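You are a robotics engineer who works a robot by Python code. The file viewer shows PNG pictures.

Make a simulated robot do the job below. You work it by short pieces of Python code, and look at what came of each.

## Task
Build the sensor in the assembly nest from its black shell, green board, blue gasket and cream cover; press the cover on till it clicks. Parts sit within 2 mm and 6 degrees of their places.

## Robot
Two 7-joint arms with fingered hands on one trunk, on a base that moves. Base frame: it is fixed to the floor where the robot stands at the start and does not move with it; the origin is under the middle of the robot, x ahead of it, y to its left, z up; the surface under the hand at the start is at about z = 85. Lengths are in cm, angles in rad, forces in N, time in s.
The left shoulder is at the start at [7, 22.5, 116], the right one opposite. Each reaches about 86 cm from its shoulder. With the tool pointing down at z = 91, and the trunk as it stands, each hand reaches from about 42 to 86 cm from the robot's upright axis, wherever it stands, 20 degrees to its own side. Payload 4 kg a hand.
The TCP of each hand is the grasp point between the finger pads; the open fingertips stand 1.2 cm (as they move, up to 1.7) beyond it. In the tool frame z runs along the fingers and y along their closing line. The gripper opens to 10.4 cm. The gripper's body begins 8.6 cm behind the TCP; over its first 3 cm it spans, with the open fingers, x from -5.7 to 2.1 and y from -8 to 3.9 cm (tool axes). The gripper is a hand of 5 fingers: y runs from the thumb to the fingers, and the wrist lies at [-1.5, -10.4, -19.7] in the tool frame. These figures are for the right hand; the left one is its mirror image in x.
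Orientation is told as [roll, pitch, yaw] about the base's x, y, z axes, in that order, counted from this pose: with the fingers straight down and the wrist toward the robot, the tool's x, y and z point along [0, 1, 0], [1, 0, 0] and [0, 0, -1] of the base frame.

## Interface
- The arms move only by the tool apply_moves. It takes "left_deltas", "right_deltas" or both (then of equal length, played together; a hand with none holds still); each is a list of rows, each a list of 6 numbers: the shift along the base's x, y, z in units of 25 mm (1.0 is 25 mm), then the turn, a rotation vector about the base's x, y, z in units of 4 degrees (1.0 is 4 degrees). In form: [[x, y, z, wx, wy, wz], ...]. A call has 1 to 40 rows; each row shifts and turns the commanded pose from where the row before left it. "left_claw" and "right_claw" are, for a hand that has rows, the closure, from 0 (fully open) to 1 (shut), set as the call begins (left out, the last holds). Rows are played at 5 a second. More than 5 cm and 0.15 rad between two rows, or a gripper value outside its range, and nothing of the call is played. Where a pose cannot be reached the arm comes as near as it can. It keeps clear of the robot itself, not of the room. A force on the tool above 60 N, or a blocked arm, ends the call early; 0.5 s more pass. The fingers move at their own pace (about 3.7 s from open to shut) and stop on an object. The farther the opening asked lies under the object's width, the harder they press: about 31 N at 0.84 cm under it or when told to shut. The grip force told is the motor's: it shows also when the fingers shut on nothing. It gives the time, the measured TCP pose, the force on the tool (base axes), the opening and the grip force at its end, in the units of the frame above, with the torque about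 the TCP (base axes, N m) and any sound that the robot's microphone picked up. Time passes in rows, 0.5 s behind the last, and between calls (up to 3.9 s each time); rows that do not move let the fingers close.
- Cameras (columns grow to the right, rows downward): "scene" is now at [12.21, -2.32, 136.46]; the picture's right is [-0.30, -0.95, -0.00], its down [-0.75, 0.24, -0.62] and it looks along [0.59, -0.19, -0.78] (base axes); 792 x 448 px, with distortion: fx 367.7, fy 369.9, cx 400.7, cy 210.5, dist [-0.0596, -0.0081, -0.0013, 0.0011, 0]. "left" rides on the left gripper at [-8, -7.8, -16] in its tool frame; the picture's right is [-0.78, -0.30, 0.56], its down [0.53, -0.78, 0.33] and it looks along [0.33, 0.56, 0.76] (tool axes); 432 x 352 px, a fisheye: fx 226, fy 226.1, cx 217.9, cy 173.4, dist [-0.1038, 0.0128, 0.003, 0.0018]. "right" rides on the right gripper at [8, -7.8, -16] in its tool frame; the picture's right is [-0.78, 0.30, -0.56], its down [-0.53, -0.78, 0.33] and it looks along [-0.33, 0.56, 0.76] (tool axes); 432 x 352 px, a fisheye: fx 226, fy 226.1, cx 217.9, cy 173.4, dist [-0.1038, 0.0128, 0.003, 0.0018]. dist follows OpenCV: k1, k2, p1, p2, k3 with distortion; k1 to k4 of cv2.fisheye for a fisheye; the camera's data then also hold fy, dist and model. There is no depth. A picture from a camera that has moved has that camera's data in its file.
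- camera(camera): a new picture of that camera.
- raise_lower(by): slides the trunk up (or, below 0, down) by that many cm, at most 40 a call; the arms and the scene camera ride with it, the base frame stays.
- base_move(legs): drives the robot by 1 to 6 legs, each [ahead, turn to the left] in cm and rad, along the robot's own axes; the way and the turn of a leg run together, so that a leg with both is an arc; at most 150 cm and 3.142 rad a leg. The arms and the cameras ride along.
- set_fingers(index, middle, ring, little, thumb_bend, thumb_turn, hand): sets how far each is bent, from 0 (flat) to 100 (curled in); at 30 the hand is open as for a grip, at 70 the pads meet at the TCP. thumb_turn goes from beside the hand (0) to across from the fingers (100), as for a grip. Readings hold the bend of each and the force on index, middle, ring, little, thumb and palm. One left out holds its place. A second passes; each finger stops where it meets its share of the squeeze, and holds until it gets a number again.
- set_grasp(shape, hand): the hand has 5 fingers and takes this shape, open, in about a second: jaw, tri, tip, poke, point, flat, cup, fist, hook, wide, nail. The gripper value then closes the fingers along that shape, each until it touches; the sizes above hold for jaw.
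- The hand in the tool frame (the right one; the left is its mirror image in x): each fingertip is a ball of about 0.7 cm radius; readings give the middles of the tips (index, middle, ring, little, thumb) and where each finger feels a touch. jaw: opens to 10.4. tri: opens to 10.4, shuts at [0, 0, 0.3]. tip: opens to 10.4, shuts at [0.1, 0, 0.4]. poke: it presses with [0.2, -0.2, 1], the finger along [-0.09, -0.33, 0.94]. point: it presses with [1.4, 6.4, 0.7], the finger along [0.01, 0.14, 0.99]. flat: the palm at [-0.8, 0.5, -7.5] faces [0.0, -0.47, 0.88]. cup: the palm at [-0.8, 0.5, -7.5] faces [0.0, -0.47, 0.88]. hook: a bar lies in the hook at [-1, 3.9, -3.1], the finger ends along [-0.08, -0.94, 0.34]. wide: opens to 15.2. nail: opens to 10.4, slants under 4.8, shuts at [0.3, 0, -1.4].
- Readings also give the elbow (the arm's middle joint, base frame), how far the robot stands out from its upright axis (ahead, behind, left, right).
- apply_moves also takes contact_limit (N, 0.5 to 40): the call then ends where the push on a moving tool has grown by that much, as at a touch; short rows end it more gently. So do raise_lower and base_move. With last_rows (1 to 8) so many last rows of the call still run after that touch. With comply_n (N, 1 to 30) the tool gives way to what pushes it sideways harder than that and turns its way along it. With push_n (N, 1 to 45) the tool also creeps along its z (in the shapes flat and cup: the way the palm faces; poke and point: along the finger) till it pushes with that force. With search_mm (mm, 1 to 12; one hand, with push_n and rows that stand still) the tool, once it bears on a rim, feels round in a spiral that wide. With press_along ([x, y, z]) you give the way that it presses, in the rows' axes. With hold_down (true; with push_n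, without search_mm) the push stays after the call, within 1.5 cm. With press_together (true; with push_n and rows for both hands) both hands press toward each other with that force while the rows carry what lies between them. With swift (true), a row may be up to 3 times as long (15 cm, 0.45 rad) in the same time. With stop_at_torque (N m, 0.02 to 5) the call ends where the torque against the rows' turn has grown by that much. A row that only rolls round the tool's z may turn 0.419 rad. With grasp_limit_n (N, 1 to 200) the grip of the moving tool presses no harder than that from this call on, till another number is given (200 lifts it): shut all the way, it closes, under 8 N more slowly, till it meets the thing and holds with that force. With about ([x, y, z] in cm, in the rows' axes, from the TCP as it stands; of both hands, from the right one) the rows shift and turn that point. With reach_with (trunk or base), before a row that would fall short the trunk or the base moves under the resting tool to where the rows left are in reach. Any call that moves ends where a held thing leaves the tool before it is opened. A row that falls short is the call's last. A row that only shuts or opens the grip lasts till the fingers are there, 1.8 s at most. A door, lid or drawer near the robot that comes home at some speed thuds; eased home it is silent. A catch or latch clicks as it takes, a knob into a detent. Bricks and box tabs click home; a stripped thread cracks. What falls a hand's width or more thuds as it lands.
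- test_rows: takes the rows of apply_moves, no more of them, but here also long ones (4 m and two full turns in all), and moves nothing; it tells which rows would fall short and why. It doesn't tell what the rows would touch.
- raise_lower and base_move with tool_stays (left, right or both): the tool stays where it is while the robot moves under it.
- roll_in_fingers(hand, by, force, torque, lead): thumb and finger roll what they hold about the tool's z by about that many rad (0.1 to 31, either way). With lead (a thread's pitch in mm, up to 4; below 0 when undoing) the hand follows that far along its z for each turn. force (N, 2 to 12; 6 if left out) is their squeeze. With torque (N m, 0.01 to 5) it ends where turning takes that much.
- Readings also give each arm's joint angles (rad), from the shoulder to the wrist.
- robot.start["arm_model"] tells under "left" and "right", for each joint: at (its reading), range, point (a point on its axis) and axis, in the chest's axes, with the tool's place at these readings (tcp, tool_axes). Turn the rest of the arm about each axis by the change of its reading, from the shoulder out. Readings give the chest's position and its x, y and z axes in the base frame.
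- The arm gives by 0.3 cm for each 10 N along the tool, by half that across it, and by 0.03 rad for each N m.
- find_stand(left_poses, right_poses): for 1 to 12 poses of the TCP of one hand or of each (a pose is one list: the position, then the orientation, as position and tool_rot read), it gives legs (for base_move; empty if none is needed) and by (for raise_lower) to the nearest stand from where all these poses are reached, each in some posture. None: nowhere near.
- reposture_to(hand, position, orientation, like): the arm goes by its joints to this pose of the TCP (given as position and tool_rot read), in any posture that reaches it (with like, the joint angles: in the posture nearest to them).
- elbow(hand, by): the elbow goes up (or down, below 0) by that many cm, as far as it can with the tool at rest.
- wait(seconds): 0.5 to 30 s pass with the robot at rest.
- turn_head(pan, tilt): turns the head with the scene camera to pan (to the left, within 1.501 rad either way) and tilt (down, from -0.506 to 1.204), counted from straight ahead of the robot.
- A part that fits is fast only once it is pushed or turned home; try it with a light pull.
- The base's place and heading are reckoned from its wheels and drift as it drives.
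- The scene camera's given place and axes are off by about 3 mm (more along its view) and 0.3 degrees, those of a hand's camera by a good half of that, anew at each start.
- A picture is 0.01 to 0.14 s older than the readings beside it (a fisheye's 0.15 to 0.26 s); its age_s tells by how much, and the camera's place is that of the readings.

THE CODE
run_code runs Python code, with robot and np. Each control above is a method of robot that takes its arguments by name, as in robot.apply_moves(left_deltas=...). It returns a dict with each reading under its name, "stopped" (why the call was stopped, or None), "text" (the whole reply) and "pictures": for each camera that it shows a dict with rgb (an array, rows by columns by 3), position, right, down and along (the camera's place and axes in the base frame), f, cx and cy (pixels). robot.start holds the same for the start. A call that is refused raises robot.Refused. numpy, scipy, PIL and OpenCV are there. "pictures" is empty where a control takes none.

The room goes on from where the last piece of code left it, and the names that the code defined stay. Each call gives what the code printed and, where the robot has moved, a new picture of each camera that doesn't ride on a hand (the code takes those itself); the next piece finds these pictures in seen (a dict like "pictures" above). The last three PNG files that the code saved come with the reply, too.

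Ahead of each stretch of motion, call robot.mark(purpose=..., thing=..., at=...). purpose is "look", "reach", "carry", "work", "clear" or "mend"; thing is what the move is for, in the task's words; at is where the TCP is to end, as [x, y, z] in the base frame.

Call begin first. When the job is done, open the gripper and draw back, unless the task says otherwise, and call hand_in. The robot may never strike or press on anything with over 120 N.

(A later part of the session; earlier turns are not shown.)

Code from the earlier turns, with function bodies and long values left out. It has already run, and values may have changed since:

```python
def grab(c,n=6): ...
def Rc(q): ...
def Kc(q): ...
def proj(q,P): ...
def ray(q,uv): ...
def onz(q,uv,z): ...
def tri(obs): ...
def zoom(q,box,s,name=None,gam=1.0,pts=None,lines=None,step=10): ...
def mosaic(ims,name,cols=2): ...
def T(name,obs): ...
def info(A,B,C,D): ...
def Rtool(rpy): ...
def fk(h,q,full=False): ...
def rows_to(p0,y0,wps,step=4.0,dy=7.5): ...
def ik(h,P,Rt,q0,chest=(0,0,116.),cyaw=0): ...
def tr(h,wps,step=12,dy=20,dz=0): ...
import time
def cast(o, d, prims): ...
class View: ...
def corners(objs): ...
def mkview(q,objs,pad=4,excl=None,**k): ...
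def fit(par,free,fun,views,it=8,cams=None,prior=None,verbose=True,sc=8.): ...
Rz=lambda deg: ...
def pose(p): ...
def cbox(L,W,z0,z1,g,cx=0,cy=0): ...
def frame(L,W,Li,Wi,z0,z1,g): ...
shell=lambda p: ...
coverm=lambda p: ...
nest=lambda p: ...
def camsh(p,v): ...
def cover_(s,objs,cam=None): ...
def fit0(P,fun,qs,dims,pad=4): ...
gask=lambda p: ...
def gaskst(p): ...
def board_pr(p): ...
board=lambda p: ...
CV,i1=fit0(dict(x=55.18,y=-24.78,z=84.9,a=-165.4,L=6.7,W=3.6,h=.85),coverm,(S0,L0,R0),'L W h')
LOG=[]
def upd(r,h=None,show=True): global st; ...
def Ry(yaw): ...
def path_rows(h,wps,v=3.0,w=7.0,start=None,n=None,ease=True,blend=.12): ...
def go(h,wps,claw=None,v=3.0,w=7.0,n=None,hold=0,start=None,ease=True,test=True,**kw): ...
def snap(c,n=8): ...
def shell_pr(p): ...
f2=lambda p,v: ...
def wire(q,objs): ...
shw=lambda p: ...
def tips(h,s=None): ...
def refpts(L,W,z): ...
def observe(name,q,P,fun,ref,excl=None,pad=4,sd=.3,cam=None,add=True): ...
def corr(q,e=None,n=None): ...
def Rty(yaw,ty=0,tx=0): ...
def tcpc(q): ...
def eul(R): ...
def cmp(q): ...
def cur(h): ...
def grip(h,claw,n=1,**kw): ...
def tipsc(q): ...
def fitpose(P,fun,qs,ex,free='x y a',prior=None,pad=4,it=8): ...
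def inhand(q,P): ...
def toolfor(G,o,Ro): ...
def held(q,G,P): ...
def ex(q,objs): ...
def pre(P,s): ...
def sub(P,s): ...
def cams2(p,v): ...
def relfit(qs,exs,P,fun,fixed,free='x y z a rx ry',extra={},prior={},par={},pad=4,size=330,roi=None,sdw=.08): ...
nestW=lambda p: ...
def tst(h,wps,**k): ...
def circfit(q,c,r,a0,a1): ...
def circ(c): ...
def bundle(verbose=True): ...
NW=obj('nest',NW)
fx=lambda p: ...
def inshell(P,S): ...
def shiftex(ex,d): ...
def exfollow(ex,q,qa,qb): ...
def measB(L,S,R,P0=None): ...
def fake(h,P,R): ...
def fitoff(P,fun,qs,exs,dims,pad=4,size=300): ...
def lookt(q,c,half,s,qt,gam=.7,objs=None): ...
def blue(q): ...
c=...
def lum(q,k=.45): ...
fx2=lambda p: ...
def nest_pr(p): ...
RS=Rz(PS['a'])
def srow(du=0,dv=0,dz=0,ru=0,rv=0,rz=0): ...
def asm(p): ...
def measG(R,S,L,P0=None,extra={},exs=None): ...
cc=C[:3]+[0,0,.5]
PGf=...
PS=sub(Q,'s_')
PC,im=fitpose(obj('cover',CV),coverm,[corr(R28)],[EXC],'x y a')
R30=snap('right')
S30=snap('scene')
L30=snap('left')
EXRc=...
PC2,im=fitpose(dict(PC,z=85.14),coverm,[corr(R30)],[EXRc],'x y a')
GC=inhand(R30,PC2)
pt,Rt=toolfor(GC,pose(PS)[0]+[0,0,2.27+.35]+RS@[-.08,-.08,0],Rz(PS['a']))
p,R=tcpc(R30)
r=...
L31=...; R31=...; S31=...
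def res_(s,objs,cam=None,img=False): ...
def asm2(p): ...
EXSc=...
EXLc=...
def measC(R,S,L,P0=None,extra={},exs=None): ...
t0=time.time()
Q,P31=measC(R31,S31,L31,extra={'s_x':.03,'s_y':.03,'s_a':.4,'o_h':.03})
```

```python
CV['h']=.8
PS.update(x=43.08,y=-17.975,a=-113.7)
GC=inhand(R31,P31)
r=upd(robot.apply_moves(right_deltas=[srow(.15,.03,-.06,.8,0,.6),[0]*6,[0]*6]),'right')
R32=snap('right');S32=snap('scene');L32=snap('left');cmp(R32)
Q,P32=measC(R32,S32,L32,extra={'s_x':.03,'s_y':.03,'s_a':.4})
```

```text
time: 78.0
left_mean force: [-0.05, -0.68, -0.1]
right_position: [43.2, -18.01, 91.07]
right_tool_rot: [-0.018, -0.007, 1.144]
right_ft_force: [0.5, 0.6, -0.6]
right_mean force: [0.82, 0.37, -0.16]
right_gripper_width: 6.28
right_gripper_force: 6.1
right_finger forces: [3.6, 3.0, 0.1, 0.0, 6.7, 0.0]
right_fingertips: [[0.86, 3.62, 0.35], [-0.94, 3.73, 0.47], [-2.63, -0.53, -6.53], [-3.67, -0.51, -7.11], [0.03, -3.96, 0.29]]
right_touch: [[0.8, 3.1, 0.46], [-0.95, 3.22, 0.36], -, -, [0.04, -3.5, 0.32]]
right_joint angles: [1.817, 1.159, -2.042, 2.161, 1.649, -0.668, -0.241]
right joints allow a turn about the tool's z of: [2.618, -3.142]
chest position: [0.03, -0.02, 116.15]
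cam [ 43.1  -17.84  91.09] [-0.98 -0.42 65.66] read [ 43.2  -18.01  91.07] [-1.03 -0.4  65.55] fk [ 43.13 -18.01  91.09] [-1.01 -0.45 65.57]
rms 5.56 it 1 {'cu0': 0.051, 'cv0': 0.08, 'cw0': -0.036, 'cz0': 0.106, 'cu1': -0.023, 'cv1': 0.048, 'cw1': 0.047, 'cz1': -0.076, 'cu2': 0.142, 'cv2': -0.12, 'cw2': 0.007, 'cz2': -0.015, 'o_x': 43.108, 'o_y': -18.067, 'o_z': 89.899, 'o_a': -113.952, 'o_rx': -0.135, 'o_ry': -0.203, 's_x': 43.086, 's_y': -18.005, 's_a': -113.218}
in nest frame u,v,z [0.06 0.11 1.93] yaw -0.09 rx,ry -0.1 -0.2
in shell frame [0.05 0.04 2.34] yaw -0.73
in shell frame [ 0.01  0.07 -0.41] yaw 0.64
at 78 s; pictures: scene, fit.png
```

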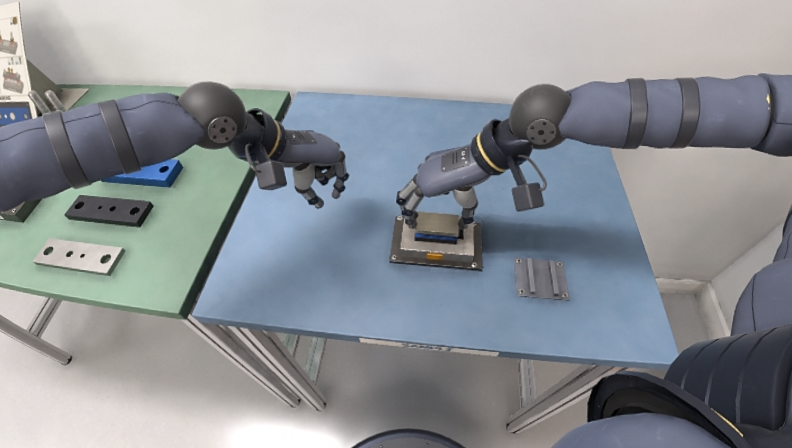

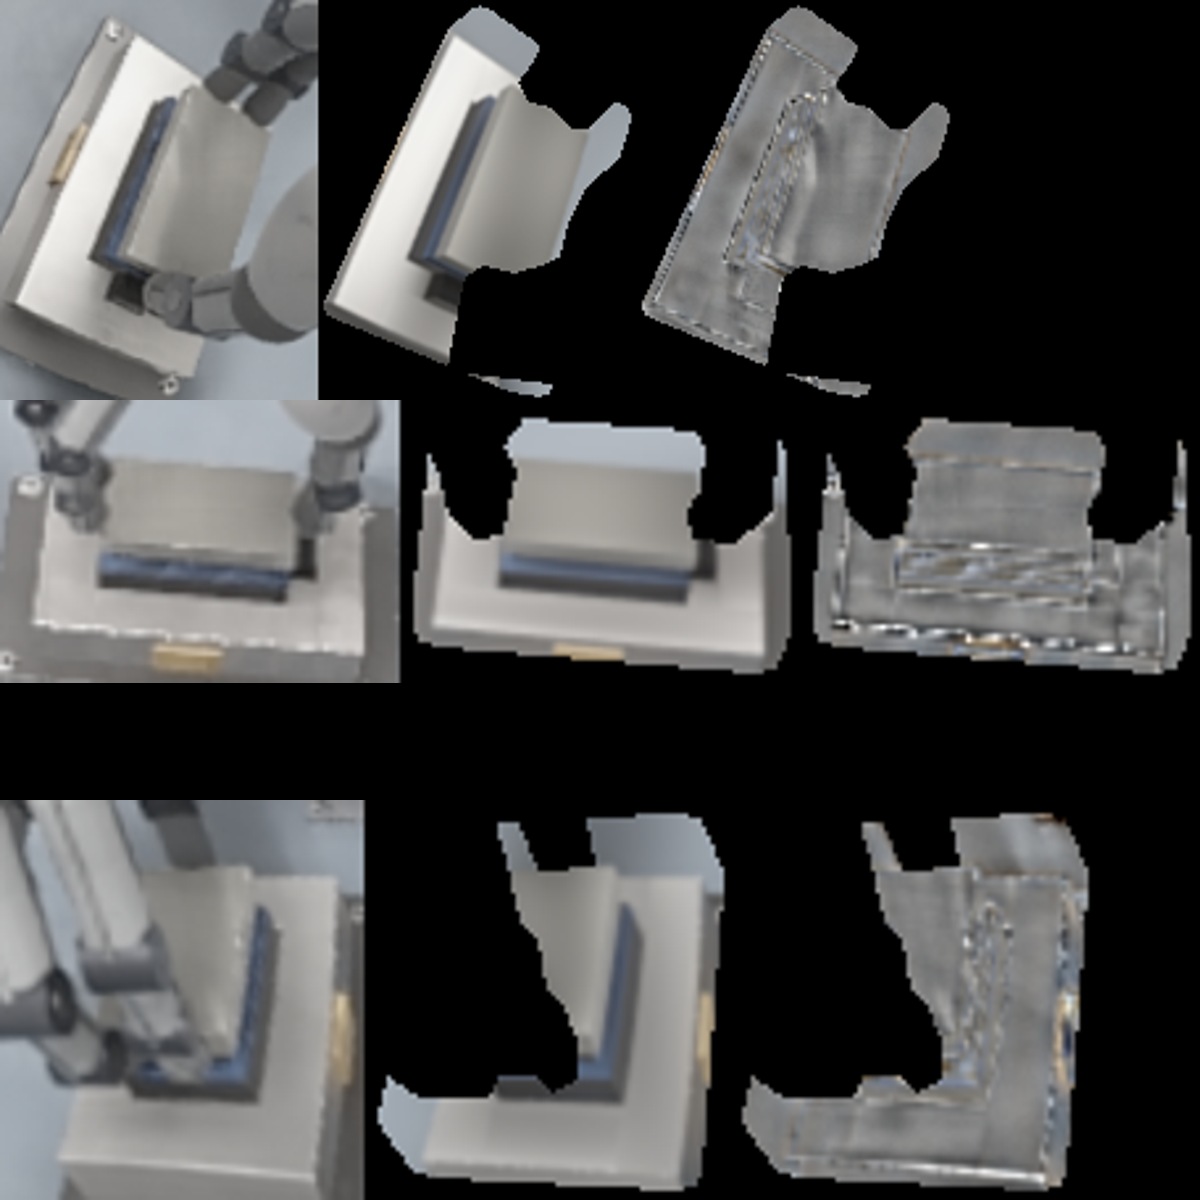

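```python
GC=inhand(R32,P32)
r=upd(robot.apply_moves(right_deltas=[srow(-.03,0,-.05,0,0,.3)]+[srow(dz=-.1)]*8+[[0]*6],contact_limit=2.0),'right')
R33=snap('right');S33=snap('scene');L33=snap('left');cmp(R33)
Q,P33=measC(R33,S33,L33,extra={'s_x':.03,'s_y':.03,'s_a':.4})
mosaic([lookt(R33,c,57,7,R33),lookt(S33,c,40,10,R33),lookt(L33,c,40,10,R33)],'a.png')
```

```text
time: 80.6
right_position: [43.12, -17.91, 90.54]
right_tool_rot: [-0.018, -0.007, 1.144]
right_ft_force: [0.1, -0.7, 0.8]
right_gripper_width: 6.29
right_gripper_force: 6.4
right_finger forces: [3.6, 3.0, 0.0, 0.0, 6.9, 0.0]
right_fingertips: [[0.86, 3.62, 0.35], [-0.94, 3.73, 0.47], [-2.63, -0.53, -6.53], [-3.67, -0.51, -7.11], [0.03, -3.96, 0.29]]
right_touch: [[0.86, 3.15, 0.44], [-0.89, 3.14, 0.44], -, -, [-0.04, -3.45, 0.27]]
right_joint angles: [1.801, 1.154, -2.046, 2.157, 1.634, -0.656, -0.237]
right joints allow a turn about the tool's z of: [2.618, -3.142]
chest position: [0.02, -0.01, 116.15]
stopped in row 10 (right hand): the force on the tool changed by as much as was asked; the commanded pose now lies on the row's line, as far along as the tool got
cam [ 43.25 -17.85  90.48] [-0.99 -0.32 65.71] read [ 43.12 -17.91  90.54] [-1.03 -0.4  65.55] fk [ 43.1  -17.97  90.44] [-0.91 -0.36 65.56]
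rms 5.81 it 3 {'cu0': -0.079, 'cv0': 0.011, 'cw0': -0.057, 'cz0': 0.104, 'cu1': -0.019, 'cv1': 0.04, 'cw1': 0.041, 'cz1': -0.162, 'cu2': 0.168, 'cv2': -0.136, 'cw2': 0.072, 'cz2': 0.025, 'o_x': 43.105, 'o_y': -18.007, 'o_z': 89.288, 'o_a': -113.91, 'o_rx': -1.143, 'o_ry': -0.237, 's_x': 43.064, 's_y': -18.036, 's_a': -113.665}
in nest frame u,v,z [0.   0.09 1.32] yaw -0.05 rx,ry -1.1 -0.2
in shell frame [-0.04  0.03  1.73] yaw -0.25
in shell frame [ 0.05  0.06 -0.41] yaw 0.19
at 81 s; pictures: scene, fit.png, a.png
```

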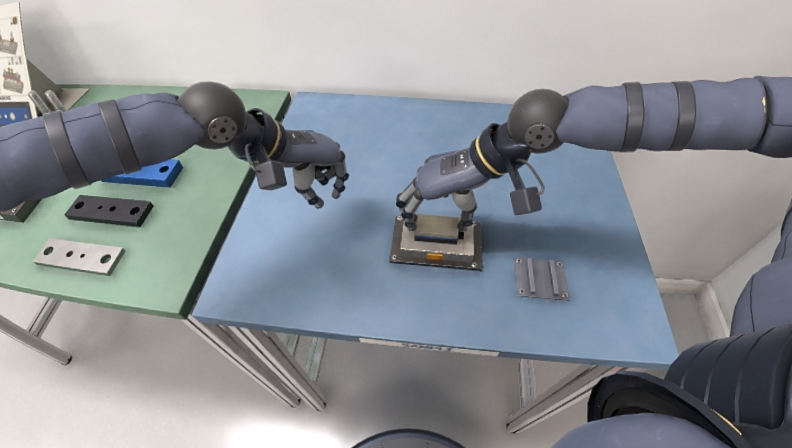

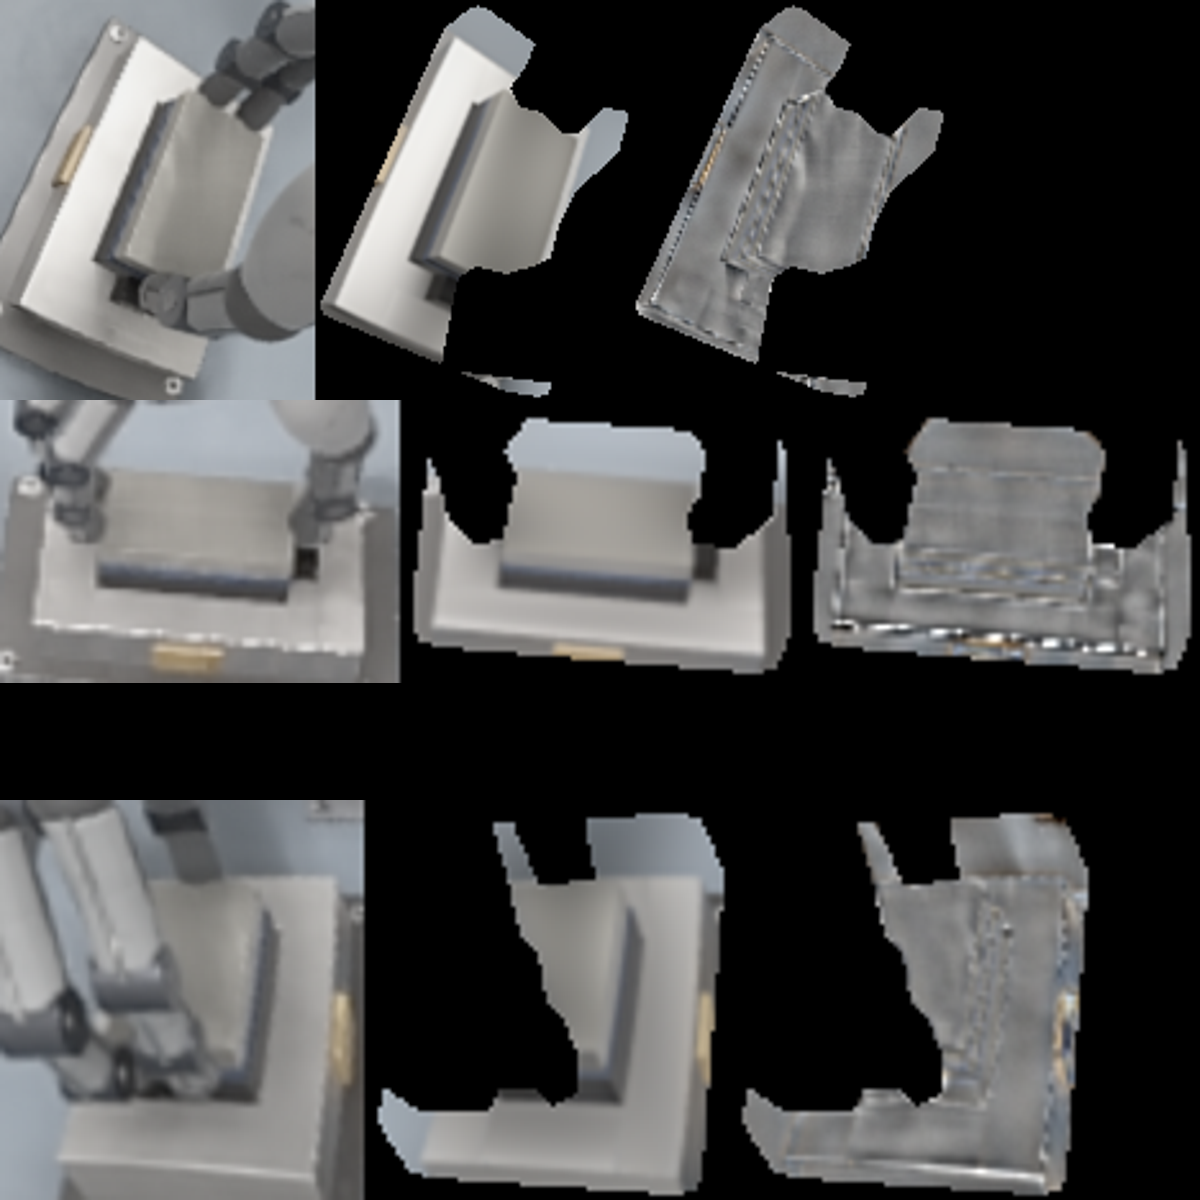

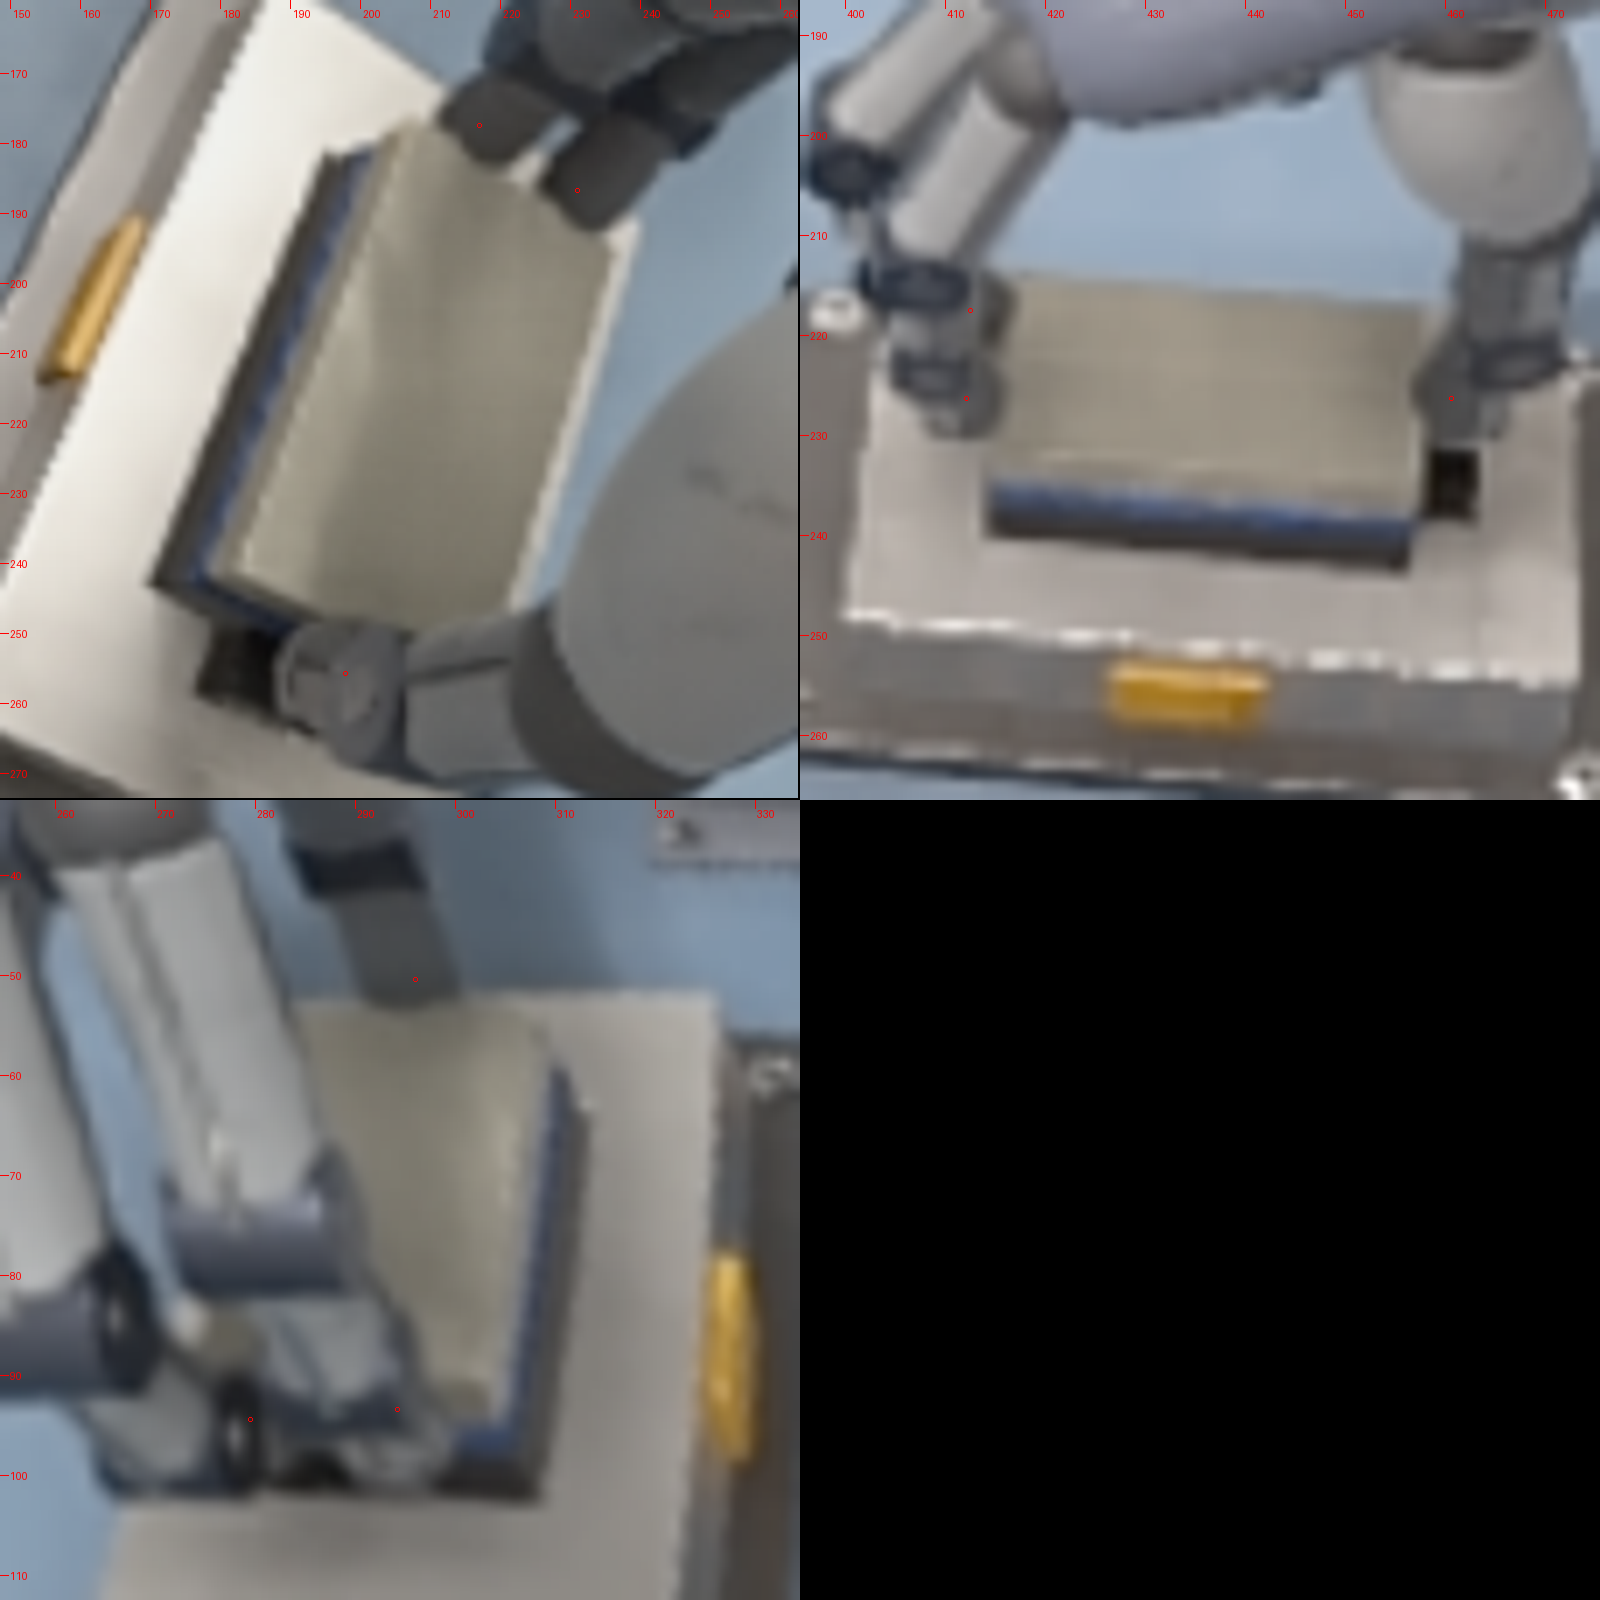

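```python
p,R=tcpc(R33)
robot.mark(purpose='work',thing='cream cover',at=list(map(float,p+[0,0,.6])))
r=upd(robot.apply_moves(right_deltas=[[0]*6]*3+[srow(dz=.25),srow(dz=.6,ru=-.4),srow(dz=.4,ru=-.4)],right_claw=.28),'right')
r=grip('right',.86,n=2)
print('---')
R34=snap('right');S34=snap('scene');L34=snap('left');cmp(R34)
print((tipsc(R34)-pose(P33)[0])@RS)
mosaic([lookt(R34,c,57,7,R34),lookt(S34,c,40,10,R34),lookt(L34,c,40,10,R34)],'a.png')
```

```text
time: 82.9
right_position: [43.12, -17.9, 91.82]
right_tool_rot: [-0.007, -0.005, 1.146]
right_ft_force: [-0.1, 0.1, 0.1]
right_gripper_width: 7.59
right_gripper_force: 0.1
right_finger forces: [0.0, 0.0, 0.1, 0.0, 0.0, 0.0]
right_fingertips: [[0.87, 4.42, 0.36], [-0.96, 4.38, 0.35], [-2.43, -0.73, -5.53], [-3.81, -0.85, -6.2], [-0.04, -4.48, 0.29]]
right_joint angles: [1.82, 1.161, -2.021, 2.155, 1.681, -0.691, -0.253]
right joints allow a turn about the tool's z of: [2.618, -3.142]
chest position: [0.03, -0.01, 116.15]
time: 84.7
left_mean force: [-0.03, 0.15, 0.05]
right_position: [43.12, -17.9, 91.8]
right_tool_rot: [-0.007, -0.005, 1.146]
right_ft_force: [-0.1, 0.2, -0.4]
right_mean force: [0.12, -0.11, -0.09]
right_gripper_width: 1.4
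right_gripper_force: 0.0
right_finger forces: [0.0, 0.0, 0.0, 0.1, 0.0, 0.1]
right_fingertips: [[0.89, 1.42, 0.39], [-0.83, 1.44, 0.45], [-2.43, -0.73, -5.53], [-3.67, -0.83, -6.14], [0.06, -1.58, 0.37]]
right_joint angles: [1.82, 1.159, -2.023, 2.155, 1.679, -0.691, -0.251]
right joints allow a turn about the tool's z of: [2.618, -3.142]
chest position: [0.03, -0.01, 116.15]
---
cam [ 43.21 -17.95  91.77] [-0.43 -0.36 65.63] read [ 43.12 -17.9   91.8 ] [-0.4  -0.29 65.66] fk [ 43.18 -18.    91.7 ] [-0.43 -0.27 65.55]
[[-1.52 -0.81  2.09]
 [-1.53  0.91  2.05]
 [ 0.68  2.46  8.03]
 [ 0.79  3.69  8.64]
 [ 1.49  0.01  2.1 ]]
at 85 s; pictures: scene, a.png
```

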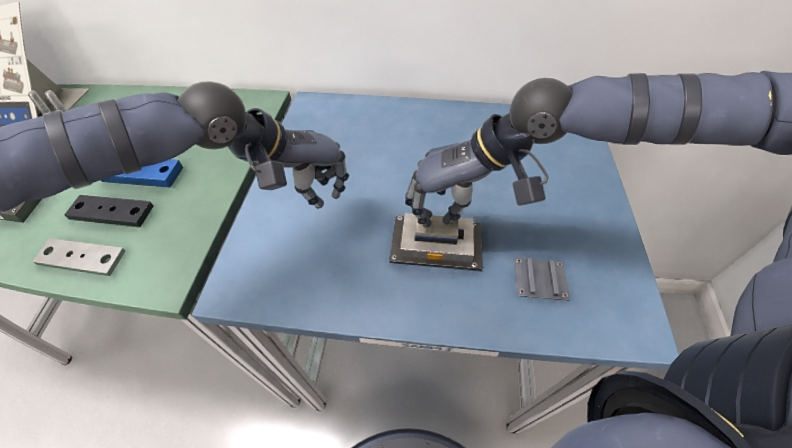

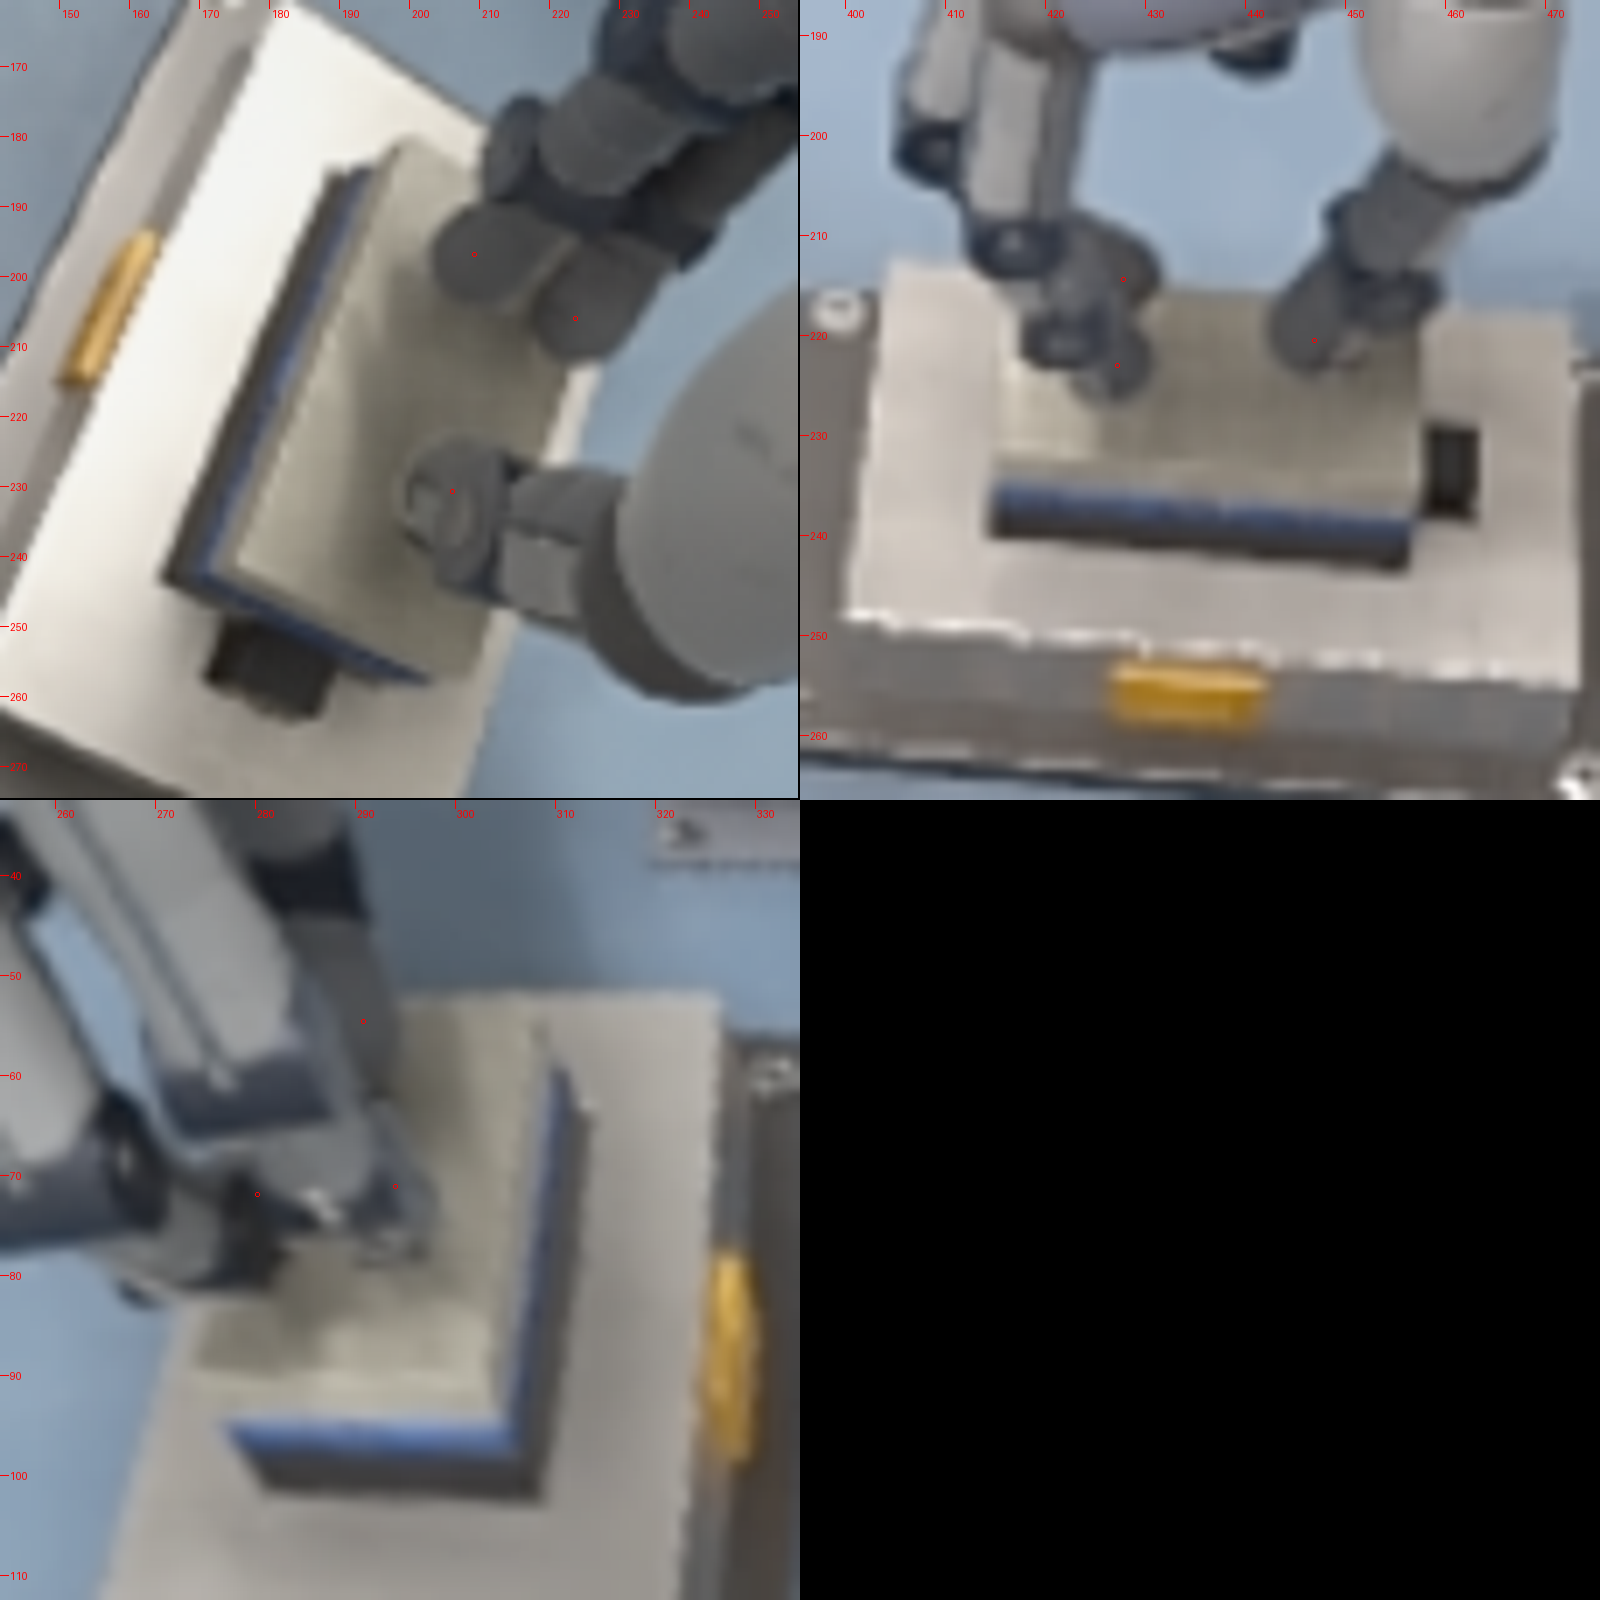

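```python
r=upd(robot.apply_moves(right_deltas=[srow(dz=-.2)]*2+[srow(dz=-.12)]*6,contact_limit=35),'right')
k=0
while 'click' not in r['text'].lower() and not r['stopped'] and r['right_ft_force'][2]<26 and k<4:
    r=upd(robot.apply_moves(right_deltas=[srow(dz=-.1)]*3),'right');k+=1
R35=snap('right');S35=snap('scene');L35=snap('left');cmp(R35)
mosaic([lookt(R35,c,57,7,R35),lookt(S35,c,40,10,R35),lookt(L35,c,40,10,R35)],'a.png')
```

```text
time: 86.8
right_position: [43.05, -18.01, 91.26]
right_tool_rot: [-0.012, -0.003, 1.144]
right_ft_force: [-2.2, -6.0, 15.4]
right_gripper_width: 1.44
right_gripper_force: 0.1
right_finger forces: [0.0, 0.0, 0.1, 0.0, 15.0, 0.1]
right_fingertips: [[0.76, 1.0, 0.3], [-0.94, 0.99, 0.27], [-2.55, -0.76, -5.88], [-3.65, -0.75, -6.65], [-0.09, -1.42, 0.09]]
right_touch: [-, -, -, -, [0.17, -1.67, 1.13]]
right_joint angles: [1.806, 1.155, -2.025, 2.155, 1.658, -0.684, -0.243]
right joints allow a turn about the tool's z of: [2.618, -3.142]
chest position: [-0.12, -0.09, 116.03]
heard: snap
time: 87.9
right_position: [43.19, -17.78, 91.37]
right_tool_rot: [-0.013, -0.002, 1.145]
right_ft_force: [-0.2, -4.2, 20.4]
right_gripper_width: 1.25
right_gripper_force: 0.0
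right_finger forces: [0.0, 0.0, 0.0, 0.0, 21.4, 0.0]
right_fingertips: [[0.75, 1.37, 0.38], [-0.95, 1.38, 0.42], [-2.51, -0.73, -5.49], [-3.58, -0.79, -6.19], [0.01, -1.58, 0.41]]
right_touch: [-, -, -, -, [0.32, -2.06, 1.31]]
right_joint angles: [1.806, 1.148, -2.021, 2.152, 1.656, -0.684, -0.237]
right joints allow a turn about the tool's z of: [2.618, -3.142]
chest position: [-0.29, -0.0, 116.01]
time: 88.9
right_position: [43.16, -17.9, 91.3]
right_tool_rot: [-0.013, -0.004, 1.145]
right_ft_force: [0.3, -4.0, 25.4]
right_gripper_width: 1.69
right_gripper_force: 0.1
right_finger forces: [4.2, 0.3, 0.0, 0.0, 21.0, 0.1]
right_fingertips: [[0.75, 1.37, 0.38], [-0.95, 1.38, 0.42], [-2.51, -0.73, -5.49], [-3.58, -0.79, -6.19], [0.04, -1.59, 0.19]]
right_touch: [[1.0, 1.41, 1.11], -, -, -, [0.32, -1.89, 1.2]]
right_joint angles: [1.803, 1.15, -2.021, 2.149, 1.66, -0.681, -0.244]
right joints allow a turn about the tool's z of: [2.618, -3.142]
chest position: [-0.3, -0.0, 116.01]
time: 89.8
right_position: [43.3, -17.91, 91.32]
right_tool_rot: [-0.015, -0.002, 1.145]
right_ft_force: [-1.5, -5.2, 33.8]
right_gripper_width: 1.19
right_gripper_force: 0.1
right_finger forces: [0.0, 0.0, 0.0, 0.1, 33.5, 0.1]
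right_fingertips: [[0.86, 1.53, 0.45], [-0.95, 1.38, 0.42], [-2.51, -0.73, -5.49], [-3.58, -0.79, -6.19], [-0.06, -1.55, 0.44]]
right_touch: [-, -, -, -, [0.37, -1.95, 1.24]]
right_joint angles: [1.803, 1.145, -2.019, 2.145, 1.658, -0.684, -0.241]
right joints allow a turn about the tool's z of: [2.618, -3.142]
chest position: [-0.36, 0.08, 116.05]
cam [ 43.27 -17.71  91.28] [-0.91 -0.06 65.7 ] read [ 43.3  -17.91  91.32] [-0.86 -0.11 65.6 ] fk [ 43.52 -17.86  91.2 ] [-0.79 -0.02 65.58]
at 90 s; pictures: scene, a.png
```

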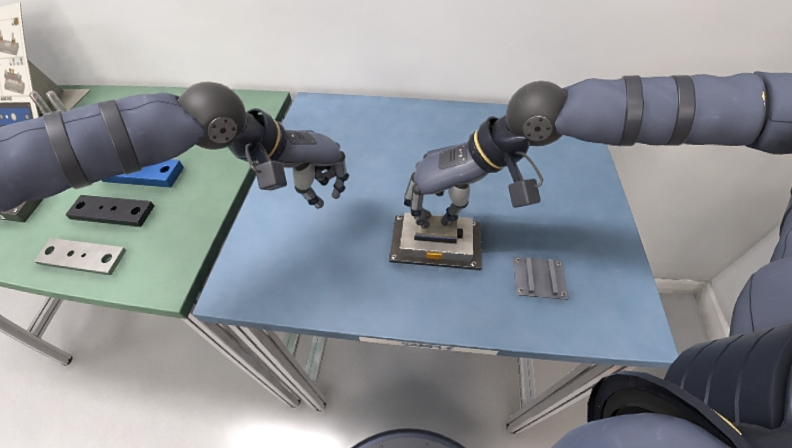

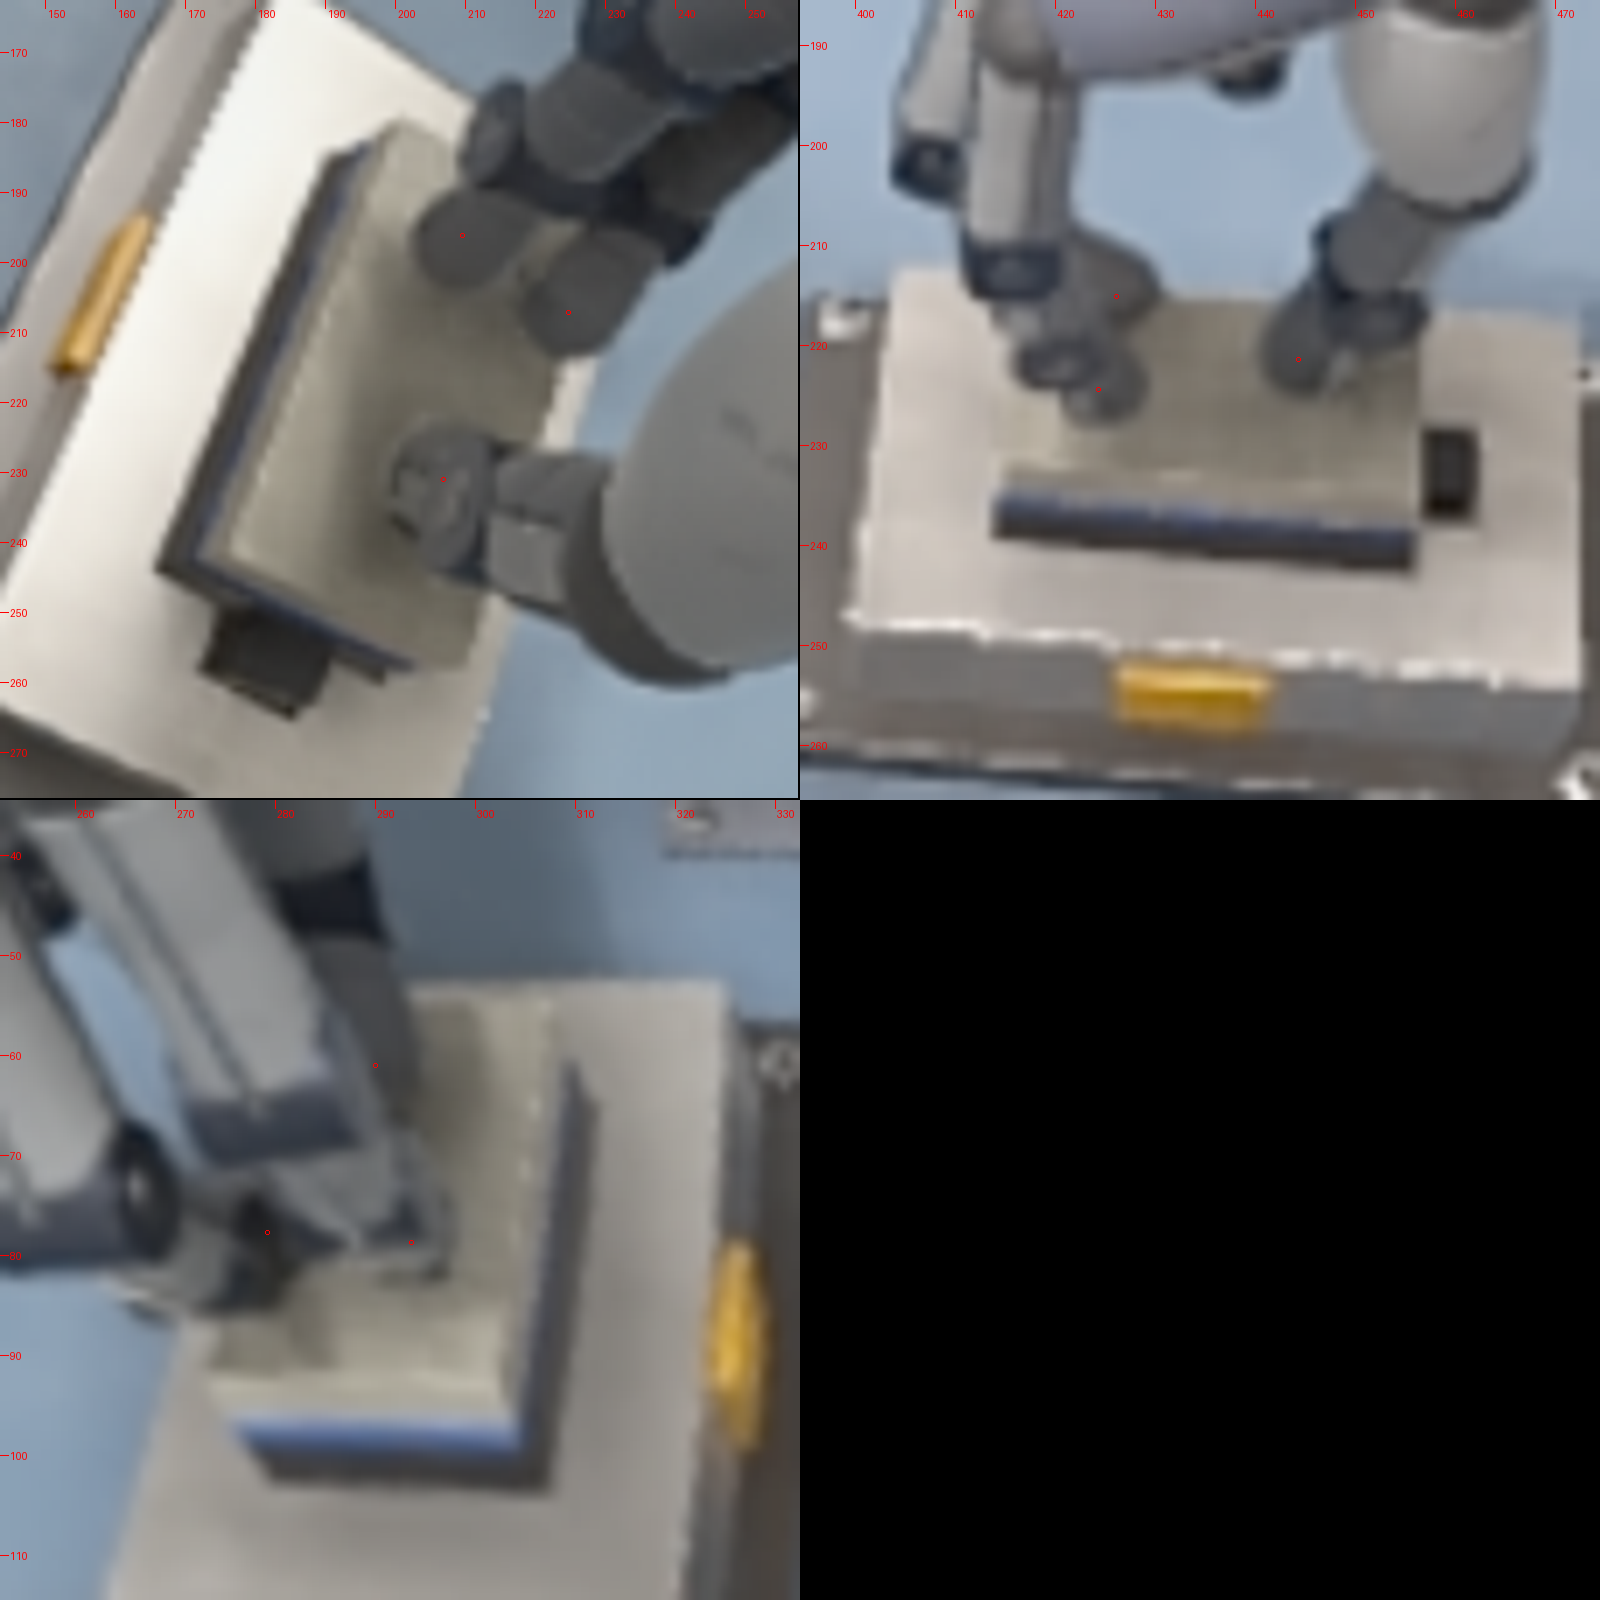

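```python
robot.mark(purpose='clear',thing='cream cover',at=[43.2,-17.9,91.9])
r=upd(robot.apply_moves(right_deltas=[srow(dz=.5)]*4+[srow(dz=.15),[0]*6]),'right')
R36=snap('right');S36=snap('scene');L36=snap('left');cmp(R36)
EXRp=[[(202,196),(208,188),(210,176),(222,170),(226,155),(290,125),(320,150),(300,300),(240,263),(226,254),(205,248),(198,236),(198,227),(205,221),(216,225),(229,226),(232,214),(222,214),(216,208),(207,205)]]
EXSp=[[(402,180),(404,205),(411,210),(414,220),(422,227),(429,228),(433,214),(424,204),(425,193),(447,195),(450,202),(446,209),(441,218),(443,225),(455,224),(461,212),(472,205),(475,180)]]
EXLp=[[(245,25),(294,25),(295,62),(299,70),(299,79),(290,81),(282,79),(278,84),(264,85),(245,80)]]
for nm,(R_,S_,L_) in dict(before=(R34,S34,L34),after=(R36,S36,L36)).items():
    print(nm);Q,Pf=measC(R_,S_,L_,P0=dict(P33,rx=0,ry=0,z=P33['z']-.04),exs=[EXRp,EXSp,EXLp],extra={'s_x':.03,'s_y':.03,'s_a':.4})
mosaic([lookt(R36,c,57,7,R36),lookt(S36,c,40,10,R36),lookt(L36,c,40,10,R36)],'a.png')
print([l for t in LOG for l in t.split('\n') if l.startswith('heard')])
```

```text
time: 91.2
right_position: [43.14, -17.88, 91.89]
right_tool_rot: [-0.003, -0.008, 1.145]
right_ft_force: [-0.4, -0.1, 0.6]
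right_gripper_width: 1.4
right_gripper_force: 0.1
right_finger forces: [0.0, 0.1, 0.0, 0.0, 0.0, 0.0]
right_fingertips: [[0.78, 1.41, 0.31], [-0.95, 1.38, 0.42], [-2.51, -0.73, -5.49], [-3.58, -0.79, -6.19], [-0.06, -1.48, 0.35]]
right_joint angles: [1.806, 1.162, -2.002, 2.157, 1.681, -0.7, -0.251]
right joints allow a turn about the tool's z of: [2.618, -3.142]
chest position: [0.09, 0.05, 115.96]
cam [ 43.23 -17.65  91.8 ] [-0.27 -0.47 65.68] read [ 43.14 -17.88  91.89] [-0.17 -0.46 65.6 ] fk [ 43.1  -17.88  91.85] [-0.25 -0.39 65.66]
before
rms 6.54 it 2 {'cu0': -0.015, 'cv0': -0.006, 'cw0': 0.025, 'cz0': 0.215, 'cu1': -0.021, 'cv1': 0.032, 'cw1': 0.088, 'cz1': -0.102, 'cu2': 0.141, 'cv2': -0.113, 'cw2': 0.008, 'cz2': -0.028, 'o_x': 43.08, 'o_y': -17.996, 'o_z': 89.357, 'o_a': -114.477, 'o_rx': -1.041, 'o_ry': -0.798, 's_x': 43.028, 's_y': -18.017, 's_a': -114.547}
in nest frame u,v,z [0.   0.06 1.39] yaw -0.62 rx,ry -1.0 -0.8
in shell frame [-0.04  0.04  1.79] yaw 0.07
in shell frame [ 0.05  0.02 -0.41] yaw -0.69
after
rms 6.15 it 5 {'cu0': 0.045, 'cv0': 0.08, 'cw0': -0.151, 'cz0': -0.024, 'cu1': -0.011, 'cv1': 0.03, 'cw1': 0.042, 'cz1': -0.091, 'cu2': 0.151, 'cv2': 0.086, 'cw2': 0.1, 'cz2': -0.065, 'o_x': 43.037, 'o_y': -17.965, 'o_z': 89.204, 'o_a': -114.483, 'o_rx': -1.782, 'o_ry': -0.901, 's_x': 43.012, 's_y': -17.965, 's_a': -115.268}
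in nest frame u,v,z [-0.01  0.01  1.23] yaw -0.63 rx,ry -1.8 -0.9
in shell frame [-0.01  0.02  1.64] yaw 0.79
in shell frame [ 0.   -0.01 -0.41] yaw -1.41
['heard: snap']
at 91 s; pictures: scene, fit.png, a.png
```

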